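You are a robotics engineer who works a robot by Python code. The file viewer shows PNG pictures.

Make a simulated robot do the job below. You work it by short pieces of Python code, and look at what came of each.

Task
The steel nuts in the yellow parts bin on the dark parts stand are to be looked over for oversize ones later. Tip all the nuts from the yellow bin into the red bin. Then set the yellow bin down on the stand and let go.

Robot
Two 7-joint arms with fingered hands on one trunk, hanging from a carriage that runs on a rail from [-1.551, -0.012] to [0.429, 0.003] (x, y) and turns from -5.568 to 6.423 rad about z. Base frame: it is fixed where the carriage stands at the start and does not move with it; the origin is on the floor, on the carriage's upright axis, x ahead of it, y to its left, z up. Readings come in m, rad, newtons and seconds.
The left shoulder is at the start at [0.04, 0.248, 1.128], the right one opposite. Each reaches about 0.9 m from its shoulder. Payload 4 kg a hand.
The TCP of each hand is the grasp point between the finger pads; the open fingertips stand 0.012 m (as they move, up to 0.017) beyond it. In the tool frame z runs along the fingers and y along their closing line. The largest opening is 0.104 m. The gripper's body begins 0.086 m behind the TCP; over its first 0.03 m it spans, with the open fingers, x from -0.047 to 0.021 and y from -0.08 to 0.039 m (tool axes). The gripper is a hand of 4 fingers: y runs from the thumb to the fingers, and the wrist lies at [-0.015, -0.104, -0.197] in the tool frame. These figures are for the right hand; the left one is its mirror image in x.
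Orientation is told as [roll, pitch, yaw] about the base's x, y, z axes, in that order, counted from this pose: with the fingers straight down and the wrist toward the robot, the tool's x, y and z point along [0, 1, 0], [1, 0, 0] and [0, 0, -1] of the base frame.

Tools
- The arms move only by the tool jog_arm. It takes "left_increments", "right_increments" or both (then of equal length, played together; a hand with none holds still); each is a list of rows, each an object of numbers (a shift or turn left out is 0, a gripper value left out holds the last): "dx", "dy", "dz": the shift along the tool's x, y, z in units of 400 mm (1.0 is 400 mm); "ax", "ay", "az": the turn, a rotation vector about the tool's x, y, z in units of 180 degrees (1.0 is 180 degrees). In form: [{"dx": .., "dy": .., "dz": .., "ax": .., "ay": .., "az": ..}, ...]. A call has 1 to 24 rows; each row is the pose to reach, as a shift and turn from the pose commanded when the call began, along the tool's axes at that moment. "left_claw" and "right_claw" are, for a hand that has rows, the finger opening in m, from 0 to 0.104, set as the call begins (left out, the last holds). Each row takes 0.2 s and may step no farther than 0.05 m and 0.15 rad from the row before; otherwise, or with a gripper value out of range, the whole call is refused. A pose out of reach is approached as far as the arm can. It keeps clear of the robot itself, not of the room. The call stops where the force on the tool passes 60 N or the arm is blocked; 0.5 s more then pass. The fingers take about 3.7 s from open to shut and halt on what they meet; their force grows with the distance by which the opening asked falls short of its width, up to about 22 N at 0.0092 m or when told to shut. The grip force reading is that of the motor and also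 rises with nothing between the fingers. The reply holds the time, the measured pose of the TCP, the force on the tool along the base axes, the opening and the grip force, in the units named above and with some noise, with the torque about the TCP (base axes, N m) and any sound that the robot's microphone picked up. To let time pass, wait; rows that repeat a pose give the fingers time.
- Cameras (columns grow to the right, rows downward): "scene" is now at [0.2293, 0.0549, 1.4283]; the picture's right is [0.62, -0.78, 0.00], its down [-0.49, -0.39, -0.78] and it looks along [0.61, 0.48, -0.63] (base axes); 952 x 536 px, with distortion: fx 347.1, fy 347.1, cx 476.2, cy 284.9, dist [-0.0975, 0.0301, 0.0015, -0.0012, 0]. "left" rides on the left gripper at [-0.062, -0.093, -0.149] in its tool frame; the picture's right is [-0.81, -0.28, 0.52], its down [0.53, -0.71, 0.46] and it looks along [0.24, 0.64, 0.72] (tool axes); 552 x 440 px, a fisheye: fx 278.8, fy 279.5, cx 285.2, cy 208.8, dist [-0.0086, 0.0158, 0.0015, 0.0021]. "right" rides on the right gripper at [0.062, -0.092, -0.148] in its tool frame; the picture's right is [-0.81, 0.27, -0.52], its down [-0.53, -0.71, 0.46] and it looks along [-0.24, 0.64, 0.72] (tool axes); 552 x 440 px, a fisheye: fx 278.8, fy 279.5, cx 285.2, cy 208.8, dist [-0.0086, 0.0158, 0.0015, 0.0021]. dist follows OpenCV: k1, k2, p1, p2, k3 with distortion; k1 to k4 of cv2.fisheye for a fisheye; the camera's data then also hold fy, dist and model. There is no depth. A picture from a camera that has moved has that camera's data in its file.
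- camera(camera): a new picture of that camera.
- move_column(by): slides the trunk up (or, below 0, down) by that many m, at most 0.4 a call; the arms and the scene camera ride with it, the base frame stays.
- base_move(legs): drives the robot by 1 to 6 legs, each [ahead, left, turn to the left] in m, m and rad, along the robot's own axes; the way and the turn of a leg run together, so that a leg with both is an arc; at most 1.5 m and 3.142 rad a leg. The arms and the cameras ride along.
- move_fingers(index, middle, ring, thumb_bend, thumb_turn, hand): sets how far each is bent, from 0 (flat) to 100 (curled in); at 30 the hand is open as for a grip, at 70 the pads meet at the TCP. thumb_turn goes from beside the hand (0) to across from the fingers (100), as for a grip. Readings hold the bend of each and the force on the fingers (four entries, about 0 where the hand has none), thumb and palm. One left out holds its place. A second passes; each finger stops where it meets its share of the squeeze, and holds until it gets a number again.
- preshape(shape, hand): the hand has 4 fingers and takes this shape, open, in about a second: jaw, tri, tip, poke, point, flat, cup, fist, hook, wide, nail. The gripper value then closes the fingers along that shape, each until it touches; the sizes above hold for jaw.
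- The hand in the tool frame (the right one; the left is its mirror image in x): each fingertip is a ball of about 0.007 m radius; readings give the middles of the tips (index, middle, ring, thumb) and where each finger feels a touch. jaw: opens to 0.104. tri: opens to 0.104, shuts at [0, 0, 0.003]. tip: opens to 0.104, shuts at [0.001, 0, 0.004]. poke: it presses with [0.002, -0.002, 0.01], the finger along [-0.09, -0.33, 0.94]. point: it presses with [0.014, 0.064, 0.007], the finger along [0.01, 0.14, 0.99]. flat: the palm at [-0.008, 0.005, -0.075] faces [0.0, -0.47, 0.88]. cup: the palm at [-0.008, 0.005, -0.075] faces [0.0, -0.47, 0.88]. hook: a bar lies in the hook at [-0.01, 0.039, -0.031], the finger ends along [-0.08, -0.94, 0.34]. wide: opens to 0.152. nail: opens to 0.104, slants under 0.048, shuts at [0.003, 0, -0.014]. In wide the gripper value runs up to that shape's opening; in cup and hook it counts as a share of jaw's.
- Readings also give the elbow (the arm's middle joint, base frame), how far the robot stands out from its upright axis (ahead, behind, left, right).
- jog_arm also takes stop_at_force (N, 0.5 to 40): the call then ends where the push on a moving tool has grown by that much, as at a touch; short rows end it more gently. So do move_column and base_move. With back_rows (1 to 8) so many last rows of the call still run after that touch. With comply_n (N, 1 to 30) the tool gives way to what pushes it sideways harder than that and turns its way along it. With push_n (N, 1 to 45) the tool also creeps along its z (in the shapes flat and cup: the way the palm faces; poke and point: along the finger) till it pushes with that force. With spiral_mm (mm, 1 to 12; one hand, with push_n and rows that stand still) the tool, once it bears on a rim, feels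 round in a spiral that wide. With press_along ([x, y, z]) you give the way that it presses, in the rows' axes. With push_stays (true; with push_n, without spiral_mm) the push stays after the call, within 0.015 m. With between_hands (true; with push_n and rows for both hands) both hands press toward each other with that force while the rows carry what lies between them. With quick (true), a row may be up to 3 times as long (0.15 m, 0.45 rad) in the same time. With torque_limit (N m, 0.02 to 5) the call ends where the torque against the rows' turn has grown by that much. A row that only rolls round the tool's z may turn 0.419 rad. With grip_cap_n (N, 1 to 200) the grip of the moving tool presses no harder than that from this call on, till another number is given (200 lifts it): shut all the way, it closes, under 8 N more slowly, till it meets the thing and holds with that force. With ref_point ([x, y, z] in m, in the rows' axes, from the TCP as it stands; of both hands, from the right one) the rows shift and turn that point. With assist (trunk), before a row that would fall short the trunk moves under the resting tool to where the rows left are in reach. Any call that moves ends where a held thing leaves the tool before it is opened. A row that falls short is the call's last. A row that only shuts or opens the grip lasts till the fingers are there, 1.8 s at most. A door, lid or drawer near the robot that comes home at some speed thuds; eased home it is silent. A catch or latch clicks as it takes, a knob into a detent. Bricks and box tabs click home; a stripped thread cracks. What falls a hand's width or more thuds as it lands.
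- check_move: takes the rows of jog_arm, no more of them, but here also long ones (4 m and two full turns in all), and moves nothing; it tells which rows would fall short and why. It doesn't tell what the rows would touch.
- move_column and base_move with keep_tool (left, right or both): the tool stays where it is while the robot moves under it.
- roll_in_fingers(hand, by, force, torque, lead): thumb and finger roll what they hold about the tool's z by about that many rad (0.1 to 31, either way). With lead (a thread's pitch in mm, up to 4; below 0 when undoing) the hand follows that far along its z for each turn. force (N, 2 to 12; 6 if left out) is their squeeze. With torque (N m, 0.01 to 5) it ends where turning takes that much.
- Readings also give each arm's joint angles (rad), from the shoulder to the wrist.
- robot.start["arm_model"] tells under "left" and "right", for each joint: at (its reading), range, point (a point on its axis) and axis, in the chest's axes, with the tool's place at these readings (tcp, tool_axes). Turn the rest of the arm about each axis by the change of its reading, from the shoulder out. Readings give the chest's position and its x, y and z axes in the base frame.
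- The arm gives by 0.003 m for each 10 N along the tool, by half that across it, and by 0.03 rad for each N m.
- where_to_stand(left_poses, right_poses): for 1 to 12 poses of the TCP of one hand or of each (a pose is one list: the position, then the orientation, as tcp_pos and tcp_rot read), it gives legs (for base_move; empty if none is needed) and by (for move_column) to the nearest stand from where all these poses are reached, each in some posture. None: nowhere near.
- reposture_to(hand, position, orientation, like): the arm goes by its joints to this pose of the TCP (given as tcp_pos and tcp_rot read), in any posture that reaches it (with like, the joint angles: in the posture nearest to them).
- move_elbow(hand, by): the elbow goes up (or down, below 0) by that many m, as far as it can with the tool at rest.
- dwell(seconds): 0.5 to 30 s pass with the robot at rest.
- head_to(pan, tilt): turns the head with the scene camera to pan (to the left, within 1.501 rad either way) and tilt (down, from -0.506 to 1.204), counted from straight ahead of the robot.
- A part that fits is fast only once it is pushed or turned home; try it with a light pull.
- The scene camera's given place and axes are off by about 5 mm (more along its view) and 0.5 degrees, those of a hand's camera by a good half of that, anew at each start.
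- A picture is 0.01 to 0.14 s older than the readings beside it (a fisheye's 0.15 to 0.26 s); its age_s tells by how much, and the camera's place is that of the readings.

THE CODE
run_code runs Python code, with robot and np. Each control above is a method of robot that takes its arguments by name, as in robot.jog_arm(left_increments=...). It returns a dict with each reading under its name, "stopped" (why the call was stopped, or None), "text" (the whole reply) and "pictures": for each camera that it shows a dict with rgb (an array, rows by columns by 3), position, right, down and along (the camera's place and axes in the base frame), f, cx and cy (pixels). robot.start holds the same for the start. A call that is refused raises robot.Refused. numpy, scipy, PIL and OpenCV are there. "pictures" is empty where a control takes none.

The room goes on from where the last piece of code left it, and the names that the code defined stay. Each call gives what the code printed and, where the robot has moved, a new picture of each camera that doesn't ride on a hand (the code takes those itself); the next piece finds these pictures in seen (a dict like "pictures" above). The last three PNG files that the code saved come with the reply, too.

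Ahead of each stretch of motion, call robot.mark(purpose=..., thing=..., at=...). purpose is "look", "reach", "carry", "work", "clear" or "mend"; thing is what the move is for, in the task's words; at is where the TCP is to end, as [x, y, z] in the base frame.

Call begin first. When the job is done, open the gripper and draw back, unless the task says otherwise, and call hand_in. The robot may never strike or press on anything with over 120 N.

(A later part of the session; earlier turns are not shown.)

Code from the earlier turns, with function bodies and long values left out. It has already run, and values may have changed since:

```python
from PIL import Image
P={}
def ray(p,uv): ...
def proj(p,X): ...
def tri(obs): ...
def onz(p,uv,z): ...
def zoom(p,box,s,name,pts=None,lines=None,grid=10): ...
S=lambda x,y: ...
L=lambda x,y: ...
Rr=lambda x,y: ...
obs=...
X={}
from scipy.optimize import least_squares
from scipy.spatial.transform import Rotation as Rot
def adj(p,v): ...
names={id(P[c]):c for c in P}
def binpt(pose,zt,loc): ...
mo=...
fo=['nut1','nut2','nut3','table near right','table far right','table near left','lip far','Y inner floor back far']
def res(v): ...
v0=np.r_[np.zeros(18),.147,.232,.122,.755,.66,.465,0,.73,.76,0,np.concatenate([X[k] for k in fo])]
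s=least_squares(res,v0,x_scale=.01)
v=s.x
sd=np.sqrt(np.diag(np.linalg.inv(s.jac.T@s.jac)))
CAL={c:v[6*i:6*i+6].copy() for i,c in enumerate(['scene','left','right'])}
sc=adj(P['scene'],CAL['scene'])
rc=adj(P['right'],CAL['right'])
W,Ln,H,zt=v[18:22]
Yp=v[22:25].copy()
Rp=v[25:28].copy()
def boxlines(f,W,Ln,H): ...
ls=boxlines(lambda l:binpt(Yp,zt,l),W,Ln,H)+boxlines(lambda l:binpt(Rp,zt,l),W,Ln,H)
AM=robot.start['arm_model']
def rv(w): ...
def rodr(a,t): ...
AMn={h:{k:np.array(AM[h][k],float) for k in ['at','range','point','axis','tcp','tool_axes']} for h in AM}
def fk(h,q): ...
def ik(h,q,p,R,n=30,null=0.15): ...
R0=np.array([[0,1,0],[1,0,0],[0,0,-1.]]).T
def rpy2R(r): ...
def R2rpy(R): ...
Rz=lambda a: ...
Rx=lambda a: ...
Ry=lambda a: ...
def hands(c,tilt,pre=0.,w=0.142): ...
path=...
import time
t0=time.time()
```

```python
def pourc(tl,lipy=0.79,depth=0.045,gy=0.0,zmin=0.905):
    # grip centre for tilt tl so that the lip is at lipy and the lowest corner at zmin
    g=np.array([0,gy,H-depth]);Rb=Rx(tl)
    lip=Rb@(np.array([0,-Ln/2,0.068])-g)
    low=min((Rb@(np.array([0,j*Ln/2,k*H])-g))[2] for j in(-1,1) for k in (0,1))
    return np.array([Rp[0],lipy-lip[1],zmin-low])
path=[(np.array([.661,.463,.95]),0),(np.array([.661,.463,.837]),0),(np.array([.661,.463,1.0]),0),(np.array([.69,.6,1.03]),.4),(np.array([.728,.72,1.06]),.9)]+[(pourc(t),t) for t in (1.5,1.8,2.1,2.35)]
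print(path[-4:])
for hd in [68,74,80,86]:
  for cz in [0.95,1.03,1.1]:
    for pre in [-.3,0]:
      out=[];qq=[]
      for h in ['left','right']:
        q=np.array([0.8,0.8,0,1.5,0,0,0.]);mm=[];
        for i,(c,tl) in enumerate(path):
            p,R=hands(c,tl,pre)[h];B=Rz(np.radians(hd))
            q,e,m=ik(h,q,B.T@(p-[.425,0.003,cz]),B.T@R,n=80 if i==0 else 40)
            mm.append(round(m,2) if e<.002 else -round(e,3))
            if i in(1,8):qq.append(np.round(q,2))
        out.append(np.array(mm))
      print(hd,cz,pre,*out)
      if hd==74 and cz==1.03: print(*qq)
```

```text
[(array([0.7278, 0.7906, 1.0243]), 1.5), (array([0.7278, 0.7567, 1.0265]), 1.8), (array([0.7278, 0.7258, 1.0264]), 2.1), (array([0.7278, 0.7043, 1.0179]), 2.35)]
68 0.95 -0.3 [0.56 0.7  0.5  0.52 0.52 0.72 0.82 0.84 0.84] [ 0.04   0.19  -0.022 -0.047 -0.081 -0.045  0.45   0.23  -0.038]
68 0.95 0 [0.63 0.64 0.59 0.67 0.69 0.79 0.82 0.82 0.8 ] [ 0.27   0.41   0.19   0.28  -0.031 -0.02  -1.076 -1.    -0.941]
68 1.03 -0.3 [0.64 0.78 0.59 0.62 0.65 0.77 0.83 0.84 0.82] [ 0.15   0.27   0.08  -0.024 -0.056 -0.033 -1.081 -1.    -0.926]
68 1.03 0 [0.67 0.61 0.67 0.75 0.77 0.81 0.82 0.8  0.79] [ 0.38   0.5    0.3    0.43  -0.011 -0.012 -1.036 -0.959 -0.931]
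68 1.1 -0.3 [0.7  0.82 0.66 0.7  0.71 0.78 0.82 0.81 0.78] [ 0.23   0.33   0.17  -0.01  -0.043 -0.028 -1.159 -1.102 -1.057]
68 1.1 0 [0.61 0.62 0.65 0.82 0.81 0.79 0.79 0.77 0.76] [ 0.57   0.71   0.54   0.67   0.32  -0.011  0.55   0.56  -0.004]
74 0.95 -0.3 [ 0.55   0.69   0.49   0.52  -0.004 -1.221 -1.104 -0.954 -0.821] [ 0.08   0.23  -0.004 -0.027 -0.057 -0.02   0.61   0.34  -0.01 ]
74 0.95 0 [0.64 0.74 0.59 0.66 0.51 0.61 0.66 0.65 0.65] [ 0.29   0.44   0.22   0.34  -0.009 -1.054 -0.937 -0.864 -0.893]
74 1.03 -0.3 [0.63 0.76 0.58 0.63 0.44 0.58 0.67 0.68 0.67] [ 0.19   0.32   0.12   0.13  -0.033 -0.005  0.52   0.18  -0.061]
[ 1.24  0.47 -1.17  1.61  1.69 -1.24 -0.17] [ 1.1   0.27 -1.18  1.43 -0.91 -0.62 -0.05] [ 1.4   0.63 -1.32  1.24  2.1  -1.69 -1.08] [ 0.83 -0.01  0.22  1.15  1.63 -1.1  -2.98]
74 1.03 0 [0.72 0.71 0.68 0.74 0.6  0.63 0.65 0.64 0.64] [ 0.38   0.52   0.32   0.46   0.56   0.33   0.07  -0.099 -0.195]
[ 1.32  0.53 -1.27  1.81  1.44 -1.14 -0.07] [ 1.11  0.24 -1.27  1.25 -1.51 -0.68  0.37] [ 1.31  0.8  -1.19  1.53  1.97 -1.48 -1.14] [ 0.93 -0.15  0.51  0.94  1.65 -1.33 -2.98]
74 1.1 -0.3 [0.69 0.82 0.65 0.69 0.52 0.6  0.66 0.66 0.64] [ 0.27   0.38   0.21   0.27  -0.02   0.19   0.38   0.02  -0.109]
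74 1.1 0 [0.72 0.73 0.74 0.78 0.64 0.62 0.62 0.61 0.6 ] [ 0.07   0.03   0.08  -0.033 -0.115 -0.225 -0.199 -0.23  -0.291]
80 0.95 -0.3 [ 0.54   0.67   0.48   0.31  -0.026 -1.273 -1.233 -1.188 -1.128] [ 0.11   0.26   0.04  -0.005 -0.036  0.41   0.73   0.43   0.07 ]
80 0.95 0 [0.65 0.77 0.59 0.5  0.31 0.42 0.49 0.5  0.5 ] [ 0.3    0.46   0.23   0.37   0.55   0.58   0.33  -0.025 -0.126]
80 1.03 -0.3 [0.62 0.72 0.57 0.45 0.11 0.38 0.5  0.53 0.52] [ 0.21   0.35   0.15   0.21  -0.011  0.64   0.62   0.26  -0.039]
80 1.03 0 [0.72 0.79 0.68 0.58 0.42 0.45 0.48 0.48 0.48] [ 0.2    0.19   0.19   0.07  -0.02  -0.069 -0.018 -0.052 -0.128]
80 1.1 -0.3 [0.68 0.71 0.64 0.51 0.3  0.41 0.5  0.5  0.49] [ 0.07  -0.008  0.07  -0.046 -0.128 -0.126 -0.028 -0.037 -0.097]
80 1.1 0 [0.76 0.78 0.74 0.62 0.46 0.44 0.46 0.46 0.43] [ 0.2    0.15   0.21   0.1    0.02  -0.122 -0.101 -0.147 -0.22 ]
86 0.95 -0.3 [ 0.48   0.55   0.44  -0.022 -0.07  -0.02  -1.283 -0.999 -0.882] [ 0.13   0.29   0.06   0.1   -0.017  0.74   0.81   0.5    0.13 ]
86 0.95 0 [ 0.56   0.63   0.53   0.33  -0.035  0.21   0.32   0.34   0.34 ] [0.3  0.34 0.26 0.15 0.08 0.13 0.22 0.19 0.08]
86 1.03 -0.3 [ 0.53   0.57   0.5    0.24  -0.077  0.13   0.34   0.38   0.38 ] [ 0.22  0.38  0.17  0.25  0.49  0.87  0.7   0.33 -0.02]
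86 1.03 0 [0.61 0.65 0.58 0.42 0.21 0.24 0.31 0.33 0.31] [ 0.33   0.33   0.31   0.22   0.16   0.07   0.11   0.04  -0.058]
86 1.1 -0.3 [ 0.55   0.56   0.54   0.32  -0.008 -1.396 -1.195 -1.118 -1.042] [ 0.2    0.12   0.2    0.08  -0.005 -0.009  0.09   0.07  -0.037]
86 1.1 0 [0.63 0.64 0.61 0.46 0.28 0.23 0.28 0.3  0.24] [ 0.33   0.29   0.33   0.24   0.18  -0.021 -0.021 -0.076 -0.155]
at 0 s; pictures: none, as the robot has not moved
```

```python
key=[(np.array([.661,.463,.93]),0),(np.array([.661,.463,.837]),0),(np.array([.665,.47,.97]),0.15),(np.array([.70,.6,1.04]),.7),(pourc(1.22,.73),1.22),(pourc(1.57,.775),1.57),(pourc(1.85,.79),1.85),(pourc(2.1,.79),2.1),(pourc(2.35,.785),2.35)]
def simpath(h,q0,hd,cz,pre,bx=.425,null=0.02):
    B=Rz(np.radians(hd));o=np.array([bx,.003,cz]);out=[]
    p,R=hands(*key[0],pre)[h];q,e,m=ik(h,q0,B.T@(p-o),B.T@R,n=60,null=0.0)
    out.append((q,e,m,B@fk(h,q)[2][3]+o))
    for a,b in zip(key[:-1],key[1:]):
        for s_ in np.linspace(0,1,7)[1:]:
            p,R=hands(a[0]*(1-s_)+b[0]*s_,a[1]*(1-s_)+b[1]*s_,pre)[h]
            q,e,m=ik(h,q,B.T@(p-o),B.T@R,n=7,null=null)
        out.append((q,e,m,B@fk(h,q)[2][3]+o))
    return out
for hd,cz,pre in [(76,1.07,-.1),(76,1.128,-.1)]:
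  for h,q0 in [('left',[1.1,.6,-1.0,1.8,1.4,-1.2,0]),('right',[1.2,.8,-1.1,1.5,-1.2,1.5,2.0])]:
    print(hd,cz,pre,h)
    for q,e,m,el in simpath(h,q0,hd,cz,pre): print('  ',np.round(q,2),round(e,4),round(m,2),np.round(el,2))
ps={h:[list(hands(c,t,-.1)[h][0])+list(R2rpy(hands(c,t,-.1)[h][1])) for c,t in key] for h in ['left','right']}
r=robot.where_to_stand(left_poses=[[float(x) for x in p] for p in ps['left']],right_poses=[[float(x) for x in p] for p in ps['right']]);print(r['text'])
```

```text
76 1.07 -0.1 left
   [ 1.26  0.39 -1.04  1.69  1.49 -1.36 -0.11] 0.0 0.64 [0.17 0.42 0.99]
   [ 1.12  0.43 -1.13  1.7   1.39 -1.23 -0.17] 0.0 0.78 [0.16 0.4  0.95]
   [ 1.35  0.38 -1.06  1.73  1.42 -1.38 -0.09] 0.0 0.63 [0.17 0.42 1.02]
   [ 1.54  0.29 -1.15  1.5   1.11 -1.22 -0.35] 0.0 0.69 [0.21 0.43 1.07]
   [ 1.52  0.16 -1.28  1.09  0.74 -0.73 -0.6 ] 0.0 0.56 [0.25 0.42 1.06]
   [ 1.36  0.2  -1.29  1.2   0.09 -0.6  -0.33] 0.0 0.6 [0.24 0.42 1.01]
   [ 1.21  0.2  -1.21  1.27 -0.45 -0.56 -0.16] 0.0 0.6 [0.23 0.41 0.97]
   [ 1.08  0.19 -1.17  1.29 -0.99 -0.55  0.05] 0.0 0.59 [0.23 0.39 0.93]
   [ 1.05  0.19 -1.26  1.24 -1.48 -0.66  0.35] 0.0 0.59 [0.23 0.39 0.92]
76 1.07 -0.1 right
   [ 1.34  0.77 -1.08  1.47 -1.15  1.66  2.12] 0.0 0.34 [0.94 0.17 1.03]
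   [ 1.22  0.79 -1.16  1.48 -1.2   1.53  2.01] 0.0 0.48 [0.94 0.16 1.  ]
   [ 1.41  0.82 -1.08  1.54 -1.14  1.59  2.09] 0.0 0.41 [0.95 0.16 1.05]
   [ 1.48  0.73 -1.01  1.31 -1.29  1.33  1.69] 0.0 0.68 [0.93 0.19 1.06]
   [ 1.44  0.41 -0.88  0.72 -1.27  1.    0.95] 0.0 0.69 [0.85 0.25 1.05]
   [ 1.18  0.45 -0.69  0.92 -1.15  0.77  0.56] 0.0 0.85 [0.87 0.23 0.98]
   [ 1.    0.42 -0.49  1.02 -1.02  0.73  0.17] 0.0 0.82 [0.86 0.21 0.93]
   [ 0.85  0.34 -0.3   1.07 -0.9   0.81 -0.2 ] 0.0 0.74 [0.83 0.2  0.89]
   [ 0.78  0.25 -0.15  1.01 -0.79  1.   -0.55] 0.0 0.65 [0.81 0.2  0.87]
76 1.128 -0.1 left
   [ 1.16  0.41 -1.09  1.7   1.42 -1.28 -0.15] 0.0 0.72 [0.16 0.41 1.02]
   [ 1.03  0.43 -1.17  1.66  1.34 -1.15 -0.23] 0.0 0.83 [0.15 0.39 0.98]
   [ 1.25  0.41 -1.1   1.76  1.35 -1.3  -0.11] 0.0 0.71 [0.16 0.42 1.04]
   [ 1.44  0.31 -1.18  1.56  1.02 -1.16 -0.33] 0.0 0.72 [0.2  0.43 1.1 ]
   [ 1.43  0.17 -1.3   1.11  0.62 -0.68 -0.53] 0.0 0.57 [0.25 0.42 1.09]
   [ 1.24  0.18 -1.26  1.18 -0.08 -0.55 -0.26] 0.0 0.58 [0.24 0.41 1.03]
   [ 1.08  0.16 -1.16  1.22 -0.67 -0.51 -0.07] 0.0 0.56 [0.24 0.39 0.99]
   [ 0.98  0.15 -1.14  1.21 -1.25 -0.53  0.23] 0.0 0.55 [0.24 0.38 0.96]
   [ 0.99  0.15 -1.29  1.12 -1.64 -0.73  0.51] 0.0 0.55 [0.24 0.37 0.96]
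76 1.128 -0.1 right
   [ 1.25  0.78 -1.11  1.48 -1.19  1.58  2.05] 0.0 0.42 [0.94 0.17 1.06]
   [ 1.14  0.77 -1.19  1.44 -1.25  1.45  1.93] 0.0 0.55 [0.93 0.16 1.03]
   [ 1.31  0.85 -1.1   1.57 -1.18  1.51  2.03] 0.0 0.5 [0.95 0.15 1.08]
   [ 1.36  0.76 -1.01  1.37 -1.31  1.25  1.65] 0.0 0.76 [0.94 0.17 1.09]
   [ 1.33  0.42 -0.86  0.76 -1.26  0.95  0.89] 0.0 0.73 [0.86 0.25 1.07]
   [ 1.09  0.42 -0.65  0.88 -1.12  0.77  0.42] 0.0 0.82 [0.86 0.23 1.01]
   [ 0.92  0.38 -0.44  0.96 -0.98  0.77  0.02] 0.0 0.78 [0.84 0.21 0.96]
   [ 0.8   0.3  -0.26  0.97 -0.86  0.89 -0.35] 0.0 0.7 [0.82 0.2  0.93]
   [ 0.76  0.22 -0.13  0.87 -0.75  1.1  -0.69] 0.0 0.62 [0.8  0.2  0.92]
legs: None
by: None
at 0 s; pictures: scene
```

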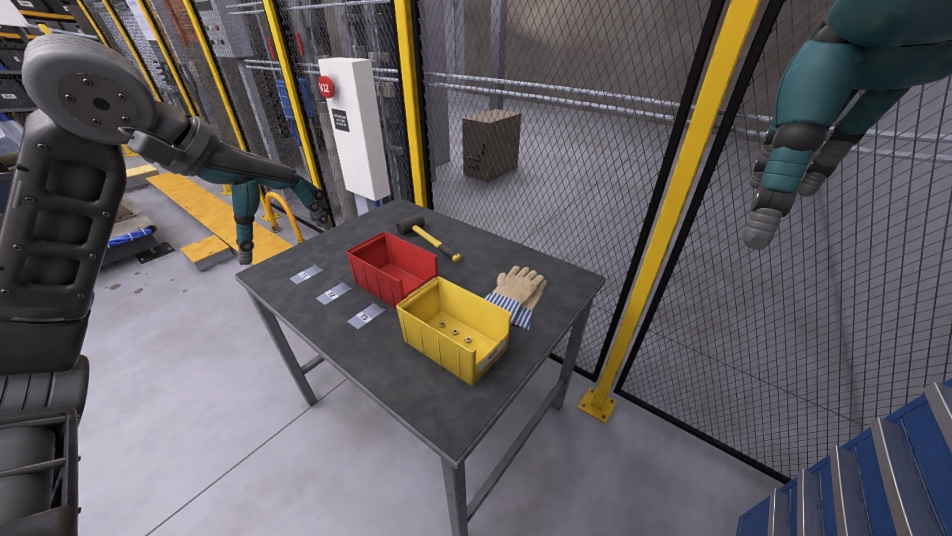

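```python
fl=lambda L_:[[float(x) for x in p] for p in L_]
for nm,kw in [('left',dict(left_poses=fl(ps['left']))),('right',dict(right_poses=fl(ps['right']))),('both grasp',dict(left_poses=fl(ps['left'][:2]),right_poses=fl(ps['right'][:2])))]:
    t0=time.time();r=robot.where_to_stand(**kw);print(nm,r['text'],time.time()-t0)
ps2={h:[list(hands(c,t,-.1,.2)[h][0])+list(R2rpy(hands(c,t,-.1)[h][1])) for c,t in key] for h in ['left','right']}
r=robot.where_to_stand(left_poses=fl(ps2['left']),right_poses=fl(ps2['right']));print(r['text'])
```

```text
left legs: [[0.1424, 0.0011, 0.0]]
by: 0.0 0.18301701545715332
right legs: [[0.4258, 0.0033, 0.0], [0.0, 0.0, 1.571]]
by: -0.1 0.17666220664978027
both grasp legs: [[0.4258, 0.0033, 0.0], [0.0, 0.0, 1.571]]
by: 0.0 0.19229698181152344
legs: None
by: None
at 0 s; pictures: scene
```

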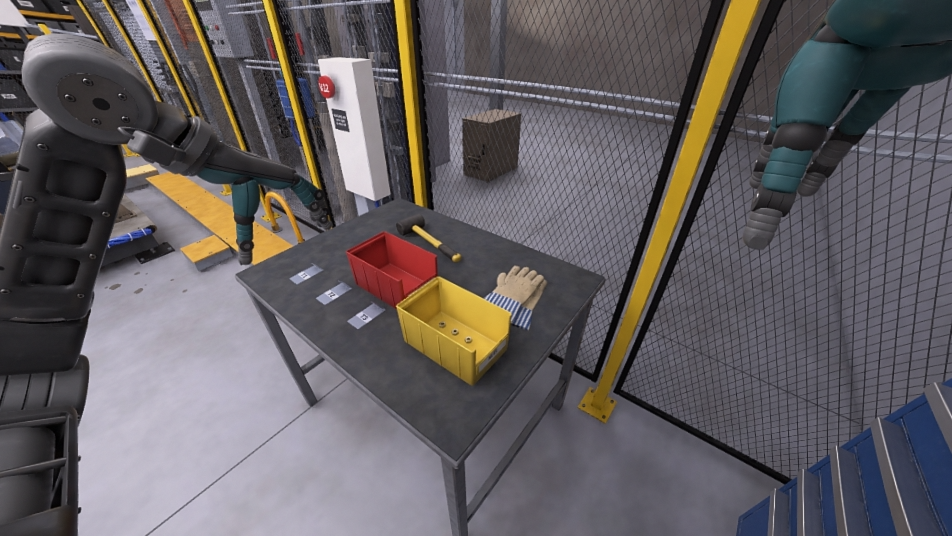

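```python
def rel(p,R,hd,bx=.425,dz=0):
    B=Rz(np.radians(hd));return B.T@(p-[bx,.003,dz]),B.T@R
def row(p0,R0_,p,R):
    d=R0_.T@(p-p0)/.4;a=Rot.from_matrix(R0_.T@R).as_rotvec()/np.pi
    return dict(zip(['dx','dy','dz','ax','ay','az'],[float(x) for x in np.r_[d,a]]))
for hd in [70,73,76,79,82,85]:
  for dz in [0,-.06]:
    pp={h:[] for h in ['left','right']}
    for h in pp:
        for c,t in key:
            p,R=rel(*hands(c,t,-.1)[h],hd,dz=dz);pp[h].append(list(p)+list(R2rpy(R)))
    r=robot.where_to_stand(left_poses=fl(pp['left']),right_poses=fl(pp['right']));print(hd,dz,r['legs'],r['by'])
st=robot.start
cur={h:(np.array(st[h+'_tcp_pos']),rpy2R(st[h+'_tcp_rot'])) for h in ['left','right']}
hd=77
rows={h:[] for h in cur}
for h in cur:
    pe,Re=rel(*hands(*key[0],-.1)[h],hd,dz=-.05)
    yaw=np.radians(-hd if h=='left' else -180-hd)
    for s_ in (.25,.5,.75):
        rows[h].append(row(*cur[h],cur[h][0]*(1-s_)+pe*s_,Rz(yaw*s_)@R0))
    for c,t in key: rows[h].append(row(*cur[h],*rel(*hands(c,t,-.1)[h],hd,dz=-.05)))
r=robot.check_move(left_increments=rows['left'],right_increments=rows['right']);print(r['text'])
```

```text
70 0 [[0.1424, 0.0011, 0.0]] 0.0
70 -0.06 [[0.1424, 0.0011, 0.0]] 0.0
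73 0 [[0.1424, 0.0011, 0.0]] 0.0
73 -0.06 [[0.1424, 0.0011, 0.0]] 0.0
76 0 [[0.1424, 0.0011, 0.0]] 0.0
76 -0.06 [[0.1424, 0.0011, 0.0]] 0.0
79 0 [[0.1424, 0.0011, 0.0]] 0.0
79 -0.06 [[0.1424, 0.0011, 0.0]] 0.0
82 0 [[0.1424, 0.0011, 0.0]] 0.0
82 -0.06 [[0.1424, 0.0011, 0.0]] 0.0
85 0 [[0.1424, 0.0011, 0.0]] 0.0
85 -0.06 [[0.1424, 0.0011, 0.0]] 0.0
right hand would fall short: row 2, 3, 4, 5, 6, 7, 8, 9, 10, 11, 12 (row 2: joint 3, 6 at its end (1 is at the shoulder); short by 0.038 m and 0.419 rad; another posture of the arm reaches the last pose; with assist the robot looks for a place from which the rows are in reach)
left fingertips at the last pose, as now bent (base frame): [[0.749, -0.124, 1.064], [0.74, -0.127, 1.078], [0.726, -0.131, 1.089], [0.718, -0.011, 1.068]]
right fingertips at the last pose, as now bent (base frame): [[0.755, -0.149, 1.065], [0.746, -0.151, 1.079], [0.732, -0.154, 1.09], [0.777, -0.264, 1.069]]
at 0 s; pictures: scene
```

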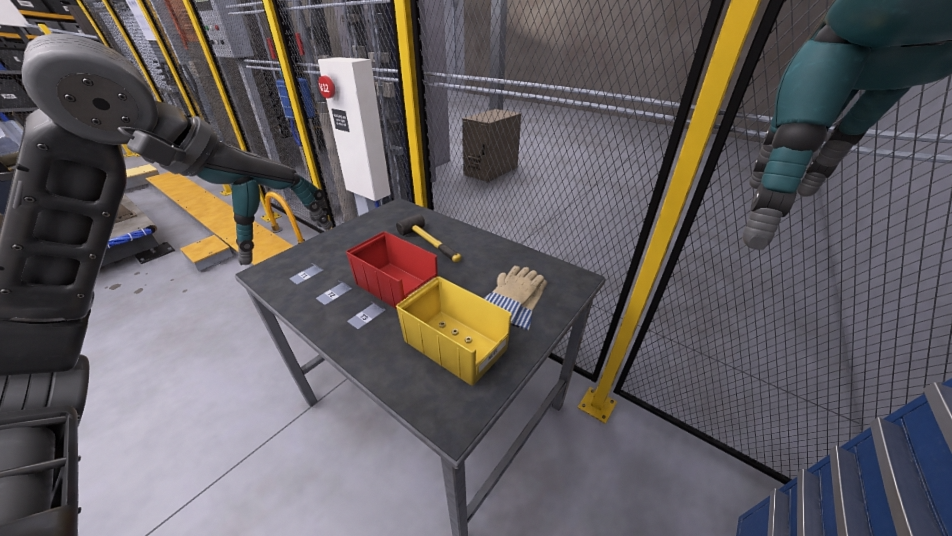

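```python
hd=77;dz=-.05
for h in ['left','right']:
    o=[]
    for c,t in key:
        p,R=rel(*hands(c,t,-.1)[h],hd,dz=dz)
        r=robot.where_to_stand(**{h+'_poses':fl([list(p)+list(R2rpy(R))])});o.append((r['legs'],r['by']))
    print(h,o)
ch=np.array(st['chest position'])
seed={'left':[1.1,.6,-1.0,1.8,1.4,-1.2,0],'right':[1.2,.8,-1.1,1.5,-1.2,1.5,2.0]}
for hd,dz in [(77,-.05),(77,0),(80,0),(80,-.05)]:
    rows={h:[] for h in cur}
    for h in cur:
        pe,Re=rel(*hands(*key[0],-.1)[h],hd,dz=dz)
        qe,e,m=ik(h,seed[h],pe-ch,Re,n=60,null=0);q0=np.array(st[h+'_joint angles'])
        for s_ in np.linspace(0,1,9)[1:-1]:
            p,R,_,_=fk(h,q0*(1-s_)+qe*s_)
            rows[h].append(row(*cur[h],p+ch,R))
        for c,t in key: rows[h].append(row(*cur[h],*rel(*hands(c,t,-.1)[h],hd,dz=dz)))
    r=robot.check_move(left_increments=rows['left'],right_increments=rows['right']);print(hd,dz,r['text'])
```

```text
left [([], 0.0), ([], 0.0), ([], 0.0), ([], 0.0), ([[0.0703, 0.0006, 0.0]], 0.0), ([[0.0674, 0.0005, 0.0]], 0.0), ([[0.0674, 0.0005, 0.0]], 0.0), ([[0.0674, 0.0005, 0.0]], 0.0), ([[0.0674, 0.0005, 0.0]], 0.0)]
right [([], 0.0), ([], 0.0), ([], 0.0), ([[0.0674, 0.0005, 0.0]], 0.0), ([[0.1424, 0.0011, 0.0]], 0.0), ([[0.1424, 0.0011, 0.0]], 0.0), ([[0.0703, 0.0006, 0.0]], 0.0), ([[0.0703, 0.0006, 0.0]], 0.0), ([[0.0674, 0.0005, 0.0]], -0.1)]
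77 -0.05 right hand would fall short: row 6, 7, 8, 9, 10, 11, 12, 13, 14, 15, 16 (row 6: joint 7 at its end (1 is at the shoulder); short by 0.025 m and 2.042 rad; another posture of the arm reaches the last pose; with assist the robot looks for a place from which the rows are in reach)
left fingertips at the last pose, as now bent (base frame): [[0.749, -0.124, 1.064], [0.74, -0.127, 1.078], [0.726, -0.131, 1.089], [0.718, -0.011, 1.068]]
right fingertips at the last pose, as now bent (base frame): [[0.755, -0.149, 1.065], [0.746, -0.151, 1.079], [0.732, -0.154, 1.09], [0.777, -0.264, 1.069]]
77 0 right hand would fall short: row 6, 7, 8, 9, 10, 11, 12, 13, 14, 15, 16 (row 6: joint 7 at its end (1 is at the shoulder); short by 0.027 m and 2.042 rad; another posture of the arm reaches the last pose; with assist the robot looks for a place from which the rows are in reach)
left fingertips at the last pose, as now bent (base frame): [[0.749, -0.124, 1.014], [0.74, -0.127, 1.028], [0.726, -0.131, 1.039], [0.718, -0.011, 1.018]]
right fingertips at the last pose, as now bent (base frame): [[0.755, -0.149, 1.015], [0.746, -0.151, 1.029], [0.732, -0.154, 1.04], [0.777, -0.264, 1.019]]
80 0 right hand would fall short: row 6, 7, 8, 9, 10, 11, 12, 13, 14, 15, 16 (row 6: joint 7 at its end (1 is at the shoulder); short by 0.029 m and 2.025 rad; another posture of the arm reaches the last pose; with assist the robot looks for a place from which the rows are in reach)
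left fingertips at the last pose, as now bent (base frame): [[0.741, -0.163, 1.015], [0.732, -0.166, 1.028], [0.718, -0.169, 1.039], [0.717, -0.049, 1.018]]
right fingertips at the last pose, as now bent (base frame): [[0.747, -0.189, 1.015], [0.737, -0.189, 1.029], [0.723, -0.192, 1.04], [0.763, -0.305, 1.019]]
80 -0.05 right hand would fall short: row 6, 7, 8, 9, 10, 11, 12, 13, 14, 15, 16 (row 6: joint 7 at its end (1 is at the shoulder); short by 0.027 m and 2.025 rad; another posture of the arm reaches the last pose; with assist the robot looks for a place from which the rows are in reach)
left fingertips at the last pose, as now bent (base frame): [[0.741, -0.163, 1.065], [0.732, -0.166, 1.078], [0.718, -0.169, 1.089], [0.717, -0.049, 1.068]]
right fingertips at the last pose, as now bent (base frame): [[0.747, -0.189, 1.065], [0.737, -0.189, 1.079], [0.723, -0.192, 1.09], [0.763, -0.305, 1.069]]
at 0 s; pictures: scene
```

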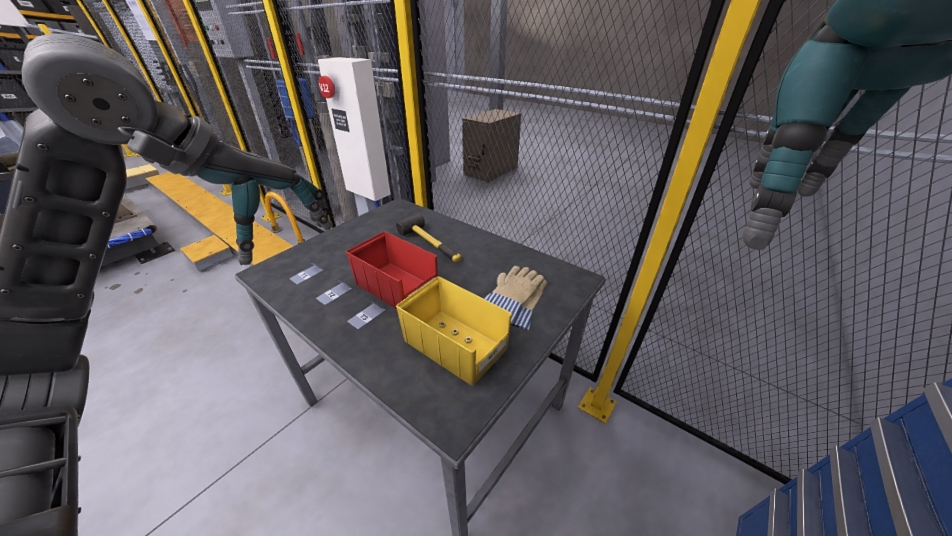

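```python
def mkrows(c0,poses):
    out=[];prev=np.zeros(3)
    for p,R in poses:
        r=row(*c0,p,R);a=np.array([r['ax'],r['ay'],r['az']]);n=np.linalg.norm(a)
        if n>1e-6:
            b=a*(n-2)/n
            if np.linalg.norm(b-prev)<np.linalg.norm(a-prev):a=b
        r['ax'],r['ay'],r['az']=map(float,a);prev=a;out.append(r)
    return out
for hd,dz in [(74,-.05),(77,-.05),(77,0),(80,0),(80,-.05)]:
    rows={}
    for h in cur:
        pe,Re=rel(*hands(*key[0],-.1)[h],hd,dz=dz);L_=[]
        qe,e,m=ik(h,seed[h],pe-ch,Re,n=60,null=0);q0=np.array(st[h+'_joint angles'])
        for s_ in np.linspace(0,1,9)[1:-1]:
            p,R,_,_=fk(h,q0*(1-s_)+qe*s_);L_.append((p+ch,R))
        for c,t in key: L_.append(rel(*hands(c,t,-.1)[h],hd,dz=dz))
        rows[h]=mkrows(cur[h],L_)
        if hd==74: print(np.array([p for p,R in L_[:8]]))
    r=robot.check_move(left_increments=rows['left'],right_increments=rows['right']);print(hd,dz,r['text'].split('left fingertips')[0])
```

```text
[[ 0.4186  0.4881  1.1424]
 [ 0.456   0.448   1.097 ]
 [ 0.491   0.3874  1.0611]
 [ 0.5182  0.3104  1.0358]
 [ 0.5329  0.2227  1.0195]
 [ 0.5321  0.1315  1.0082]
 [ 0.5158  0.0443  0.9968]
 [ 0.4877 -0.0318  0.98  ]]
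[[ 0.5533  0.0242  1.2993]
 [ 0.5794  0.0135  1.2635]
 [ 0.6036 -0.0089  1.2227]
 [ 0.619  -0.0414  1.1741]
 [ 0.6194 -0.0791  1.1194]
 [ 0.602  -0.116   1.0643]
 [ 0.5688 -0.1468  1.016 ]
 [ 0.5268 -0.1683  0.98  ]]
74 -0.05 every row is in reach

77 -0.05 every row is in reach

77 0 every row is in reach

80 0 every row is in reach

80 -0.05 every row is in reach
at 0 s; pictures: scene
```

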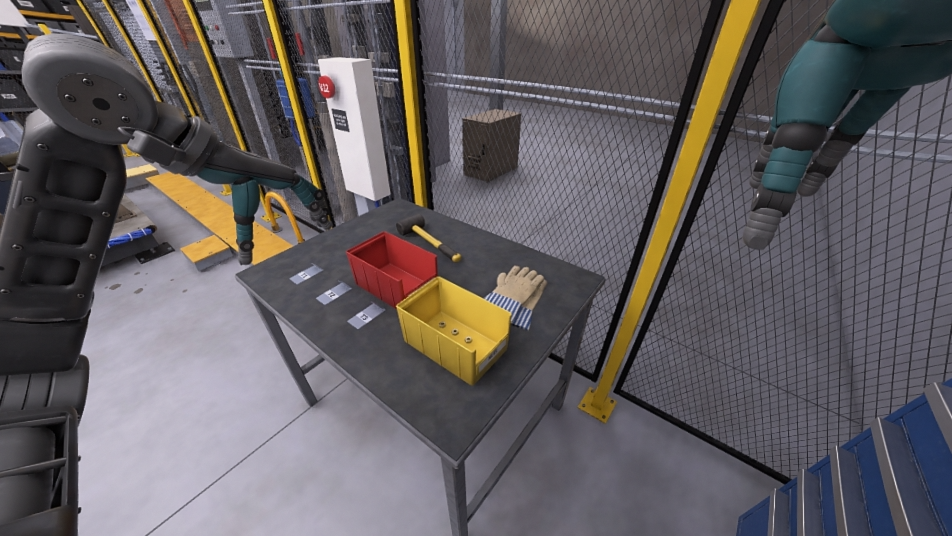

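```python
for hd,dz in [(77,0),(80,0),(83,0),(77,-.05),(80,-.05),(83,-.05)]:
  for ex in [.02,.04,.06]:
    rows={}
    for h in cur:
        pe,Re=rel(*hands(*key[0],-.1)[h],hd,dz=dz);L_=[]
        qe,e,m=ik(h,seed[h],pe-ch,Re,n=60,null=0);q0=np.array(st[h+'_joint angles'])
        for s_ in np.linspace(0,1,9)[1:-1]:
            p,R,_,_=fk(h,q0*(1-s_)+qe*s_);L_.append((p+ch,R))
        for c,t in key: L_.append(rel(*hands(c+[0,ex*(t>1),0],t,-.1)[h],hd,dz=dz))
        rows[h]=mkrows(cur[h],L_)
    r=robot.check_move(left_increments=rows['left'],right_increments=rows['right']);print(hd,dz,ex,r['text'].split('left fingertips')[0][:200].strip())
```

```text
77 0 0.02 every row is in reach
77 0 0.04 right hand would fall short: row 12, 13 (row 12: the arm is stretched; short by 0.01 m and 0.017 rad; another posture of the arm reaches the last pose; with assist the robot looks for a place from whi
77 0 0.06 right hand would fall short: row 12, 13, 14, 16 (row 12: the arm is stretched; short by 0.037 m and 0.157 rad; the last pose is in reach with the trunk moved by -0.05 m; with assist the robot looks fo
80 0 0.02 every row is in reach
80 0 0.04 every row is in reach
80 0 0.06 right hand would fall short: row 12, 13 (row 12: the arm is stretched; short by 0.019 m and 0.035 rad; another posture of the arm reaches the last pose; with assist the robot looks for a place from wh
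83 0 0.02 every row is in reach
83 0 0.04 every row is in reach
83 0 0.06 left hand would fall short: row 12 (row 12: the arm is stretched; short by 0.01 m and 0.017 rad; another posture of the arm reaches the last pose; with assist the robot looks for a place from which th
77 -0.05 0.02 every row is in reach
77 -0.05 0.04 right hand would fall short: row 12, 13 (row 12: the arm is stretched; short by 0.013 m and 0.035 rad; another posture of the arm reaches the last pose; with assist the robot looks for a place from wh
77 -0.05 0.06 right hand would fall short: row 12, 13, 14 (row 12: the arm is stretched; short by 0.043 m and 0.175 rad; another posture of the arm reaches the last pose; with assist the robot looks for a place fro
80 -0.05 0.02 every row is in reach
80 -0.05 0.04 every row is in reach
80 -0.05 0.06 right hand would fall short: row 12, 13 (row 12: the arm is stretched; short by 0.024 m and 0.052 rad; another posture of the arm reaches the last pose; with assist the robot looks for a place from wh
83 -0.05 0.02 every row is in reach
83 -0.05 0.04 every row is in reach
83 -0.05 0.06 left hand would fall short: row 12, 13 (row 12: the arm is stretched; short by 0.014 m and 0.035 rad; another posture of the arm reaches the last pose; with assist the robot looks for a place from whi
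at 0 s; pictures: scene
```

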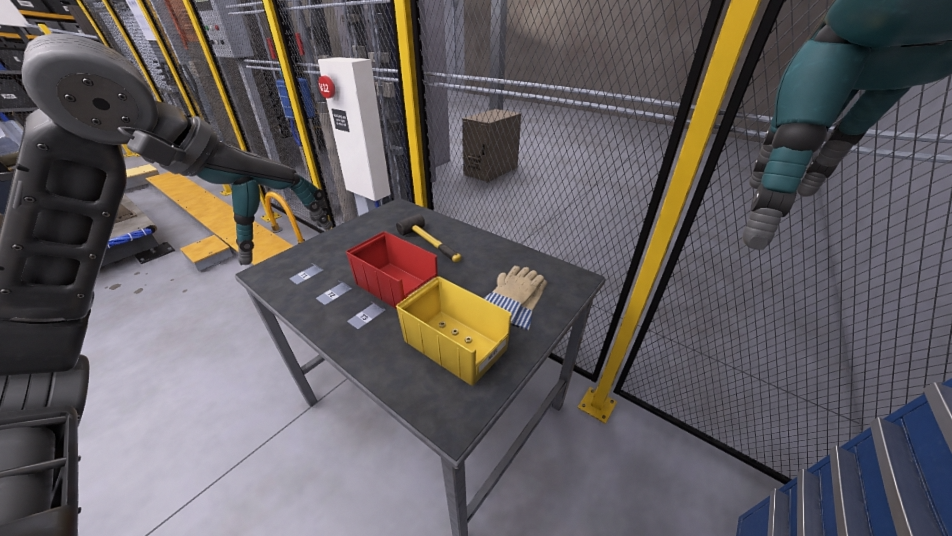

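```python
robot.mark(purpose="reach",thing="yellow bin",at=[0.59,0.463,0.837])
r=robot.base_move(legs=[[0.4258,0.0033,0.0],[0,0,float(np.radians(81))]]);print(r['text'])
if not r['stopped']:
    r=robot.head_to(pan=-0.33,tilt=0.92);print(r['text'])
```

```text
time_s: 6.0
left_tcp_pos: [-0.0247, 0.4579, 1.1948]
left_tcp_rot: [0.0, -0.002, 1.422]
left_ft_force: [0.0, 0.3, 0.1]
left_torque: [0.02, 0.03, -0.03]
left_opening: 0.1034
left_grip_force: 0.1
left_shape: jaw
left_bend: [30.0, 30.0, 30.0, 30.0, 97.0]
left_finger forces: [0.0, 0.0, 0.1, 0.0, 0.0, 0.1]
left_fingertips: [[-0.0063, 0.0583, 0.0042], [0.011, 0.0587, 0.0049], [0.0283, 0.0605, 0.0005], [-0.0003, -0.0594, 0.0021]]
left_joint angles: [0.244, 1.449, 0.661, 1.88, 1.541, -1.848, 0.243]
left_elbow: [-0.1372, 0.155, 1.1135]
right_tcp_pos: [0.4743, 0.5302, 1.3376]
right_tcp_rot: [0.001, -0.001, 1.422]
right_ft_force: [-0.2, -0.5, 0.1]
right_torque: [-0.01, -0.02, 0.0]
right_opening: 0.104
right_grip_force: 0.1
right_shape: jaw
right_bend: [30.0, 30.0, 30.0, 30.0, 97.0]
right_finger forces: [0.0, 0.0, 0.0, 0.0, 0.0, 0.1]
right_fingertips: [[0.006, 0.0578, 0.003], [-0.0104, 0.0595, 0.0041], [-0.0272, 0.0585, 0.0002], [0.0002, -0.0588, 0.0013]]
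right_joint angles: [2.251, 0.098, -1.34, 1.045, -1.66, 1.792, -2.199]
right_elbow: [0.7081, 0.2518, 1.3415]
trunk travel left (down, up): [-0.25, 0.513]
robot x, y, heading: [0.4188, 0.0041, 1.421]
stands out: [0.606, 0.094, 0.636, 0.328]
chest position: [0.4198, 0.0027, 1.1262]
chest axes: [[0.1468, 0.9892, 0.0], [-0.9892, 0.1468, 0.0001], [0.0001, 0.0, 1.0]]
head pan, tilt: [0.67, 0.682]
time_s: 7.6
left_tcp_pos: [-0.0244, 0.4582, 1.1947]
left_tcp_rot: [0.0, -0.001, 1.422]
left_ft_force: [0.5, 0.1, -0.1]
left_torque: [0.03, 0.04, 0.0]
left_opening: 0.1034
left_grip_force: 0.1
left_shape: jaw
left_bend: [30.0, 30.0, 30.0, 30.0, 97.0]
left_finger forces: [0.1, 0.0, 0.0, 0.0, 0.0, 0.0]
left_fingertips: [[-0.0063, 0.0583, 0.0042], [0.011, 0.0587, 0.0049], [0.0283, 0.0605, 0.0005], [-0.0003, -0.0594, 0.0021]]
left_joint angles: [0.244, 1.45, 0.66, 1.88, 1.541, -1.848, 0.243]
left_elbow: [-0.1345, 0.1564, 1.1142]
right_tcp_pos: [0.4748, 0.5302, 1.3376]
right_tcp_rot: [0.001, -0.001, 1.422]
right_ft_force: [0.8, 0.0, -0.8]
right_torque: [0.01, -0.01, 0.01]
right_opening: 0.104
right_grip_force: 0.0
right_shape: jaw
right_bend: [30.0, 30.0, 30.0, 30.0, 97.0]
right_finger forces: [0.0, 0.0, 0.1, 0.0, 0.0, 0.0]
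right_fingertips: [[0.006, 0.0578, 0.003], [-0.0104, 0.0595, 0.0041], [-0.0272, 0.0585, 0.0002], [0.0002, -0.0588, 0.0013]]
right_joint angles: [2.251, 0.098, -1.339, 1.047, -1.66, 1.792, -2.199]
right_elbow: [0.711, 0.2514, 1.3383]
trunk travel left (down, up): [-0.25, 0.513]
robot x, y, heading: [0.4188, 0.0041, 1.419]
stands out: [0.606, 0.094, 0.636, 0.328]
chest position: [0.4199, 0.0028, 1.1262]
chest axes: [[0.1473, 0.9891, 0.0], [-0.9891, 0.1473, 0.0], [0.0, 0.0, 1.0]]
head pan, tilt: [-0.33, 0.92]
at 8 s; pictures: scene
```

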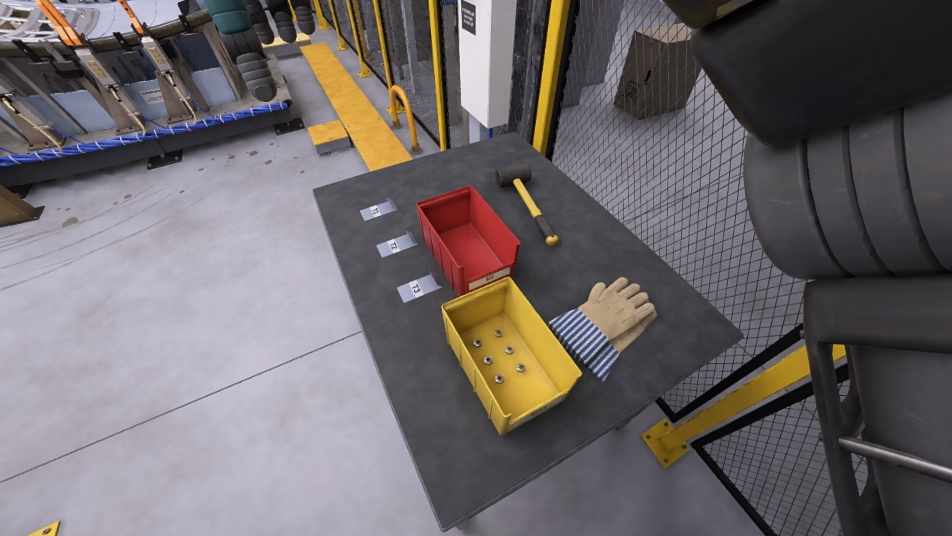

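```python
last=r
P2={c:robot.camera(camera=c)['pictures'][c] for c in ['scene','left','right']}
print({k:v for k,v in P2['scene'].items() if k!='rgb'})
sc2=adj(P2['scene'],CAL['scene'])
zoom(sc2,(425,268,595,443),6,'a.png')
zoom(sc2,(400,175,540,305),8,'b.png')
Image.fromarray(np.hstack([P2['left']['rgb'],P2['right']['rgb']])).save('c.png')
for b,pose,x0,y0,s_ in [('Y',Yp,425,268,6),('R',Rp,400,175,8)]:
    for l in [(-1,1,1),(1,1,1),(1,-1,1),(-1,-1,1),(-1,-1,0),(1,-1,0),(-1,1,0)]:
        print(b,l,np.round((proj(sc2,binpt(pose,zt,(l[0]*W/2,l[1]*Ln/2,l[2]*H)))[0]-[x0,y0]+.5)*s_))
```

```text
{'position': array([0.4785, 0.2298, 1.4085]), 'right': array([ 0.8877, -0.4605,  0.    ]), 'down': array([-0.3665, -0.7064, -0.6055]), 'along': array([ 0.2788,  0.5375, -0.7958]), 'f': 347.1, 'cx': 476.2, 'cy': 284.9, 'fy': 347.1, 'dist': array([-0.0975,  0.0301,  0.0015, -0.0012,  0.    ]), 'model': 'radial', 'age_s': 0.046}
Y (-1, 1, 1) [ 97. 232.]
Y (1, 1, 1) [502.  59.]
Y (1, -1, 1) [933. 638.]
Y (-1, -1, 1) [474. 897.]
Y (-1, -1, 0) [ 448. 1015.]
Y (1, -1, 0) [842. 789.]
Y (-1, 1, 0) [125. 422.]
R (-1, 1, 1) [128. 230.]
R (1, 1, 1) [561.  86.]
R (1, -1, 1) [959. 548.]
R (-1, -1, 1) [471. 745.]
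R (-1, -1, 0) [ 489. 1018.]
R (1, -1, 0) [920. 829.]
R (-1, 1, 0) [177. 517.]
at 8 s; pictures: a.png, b.png, c.png
```

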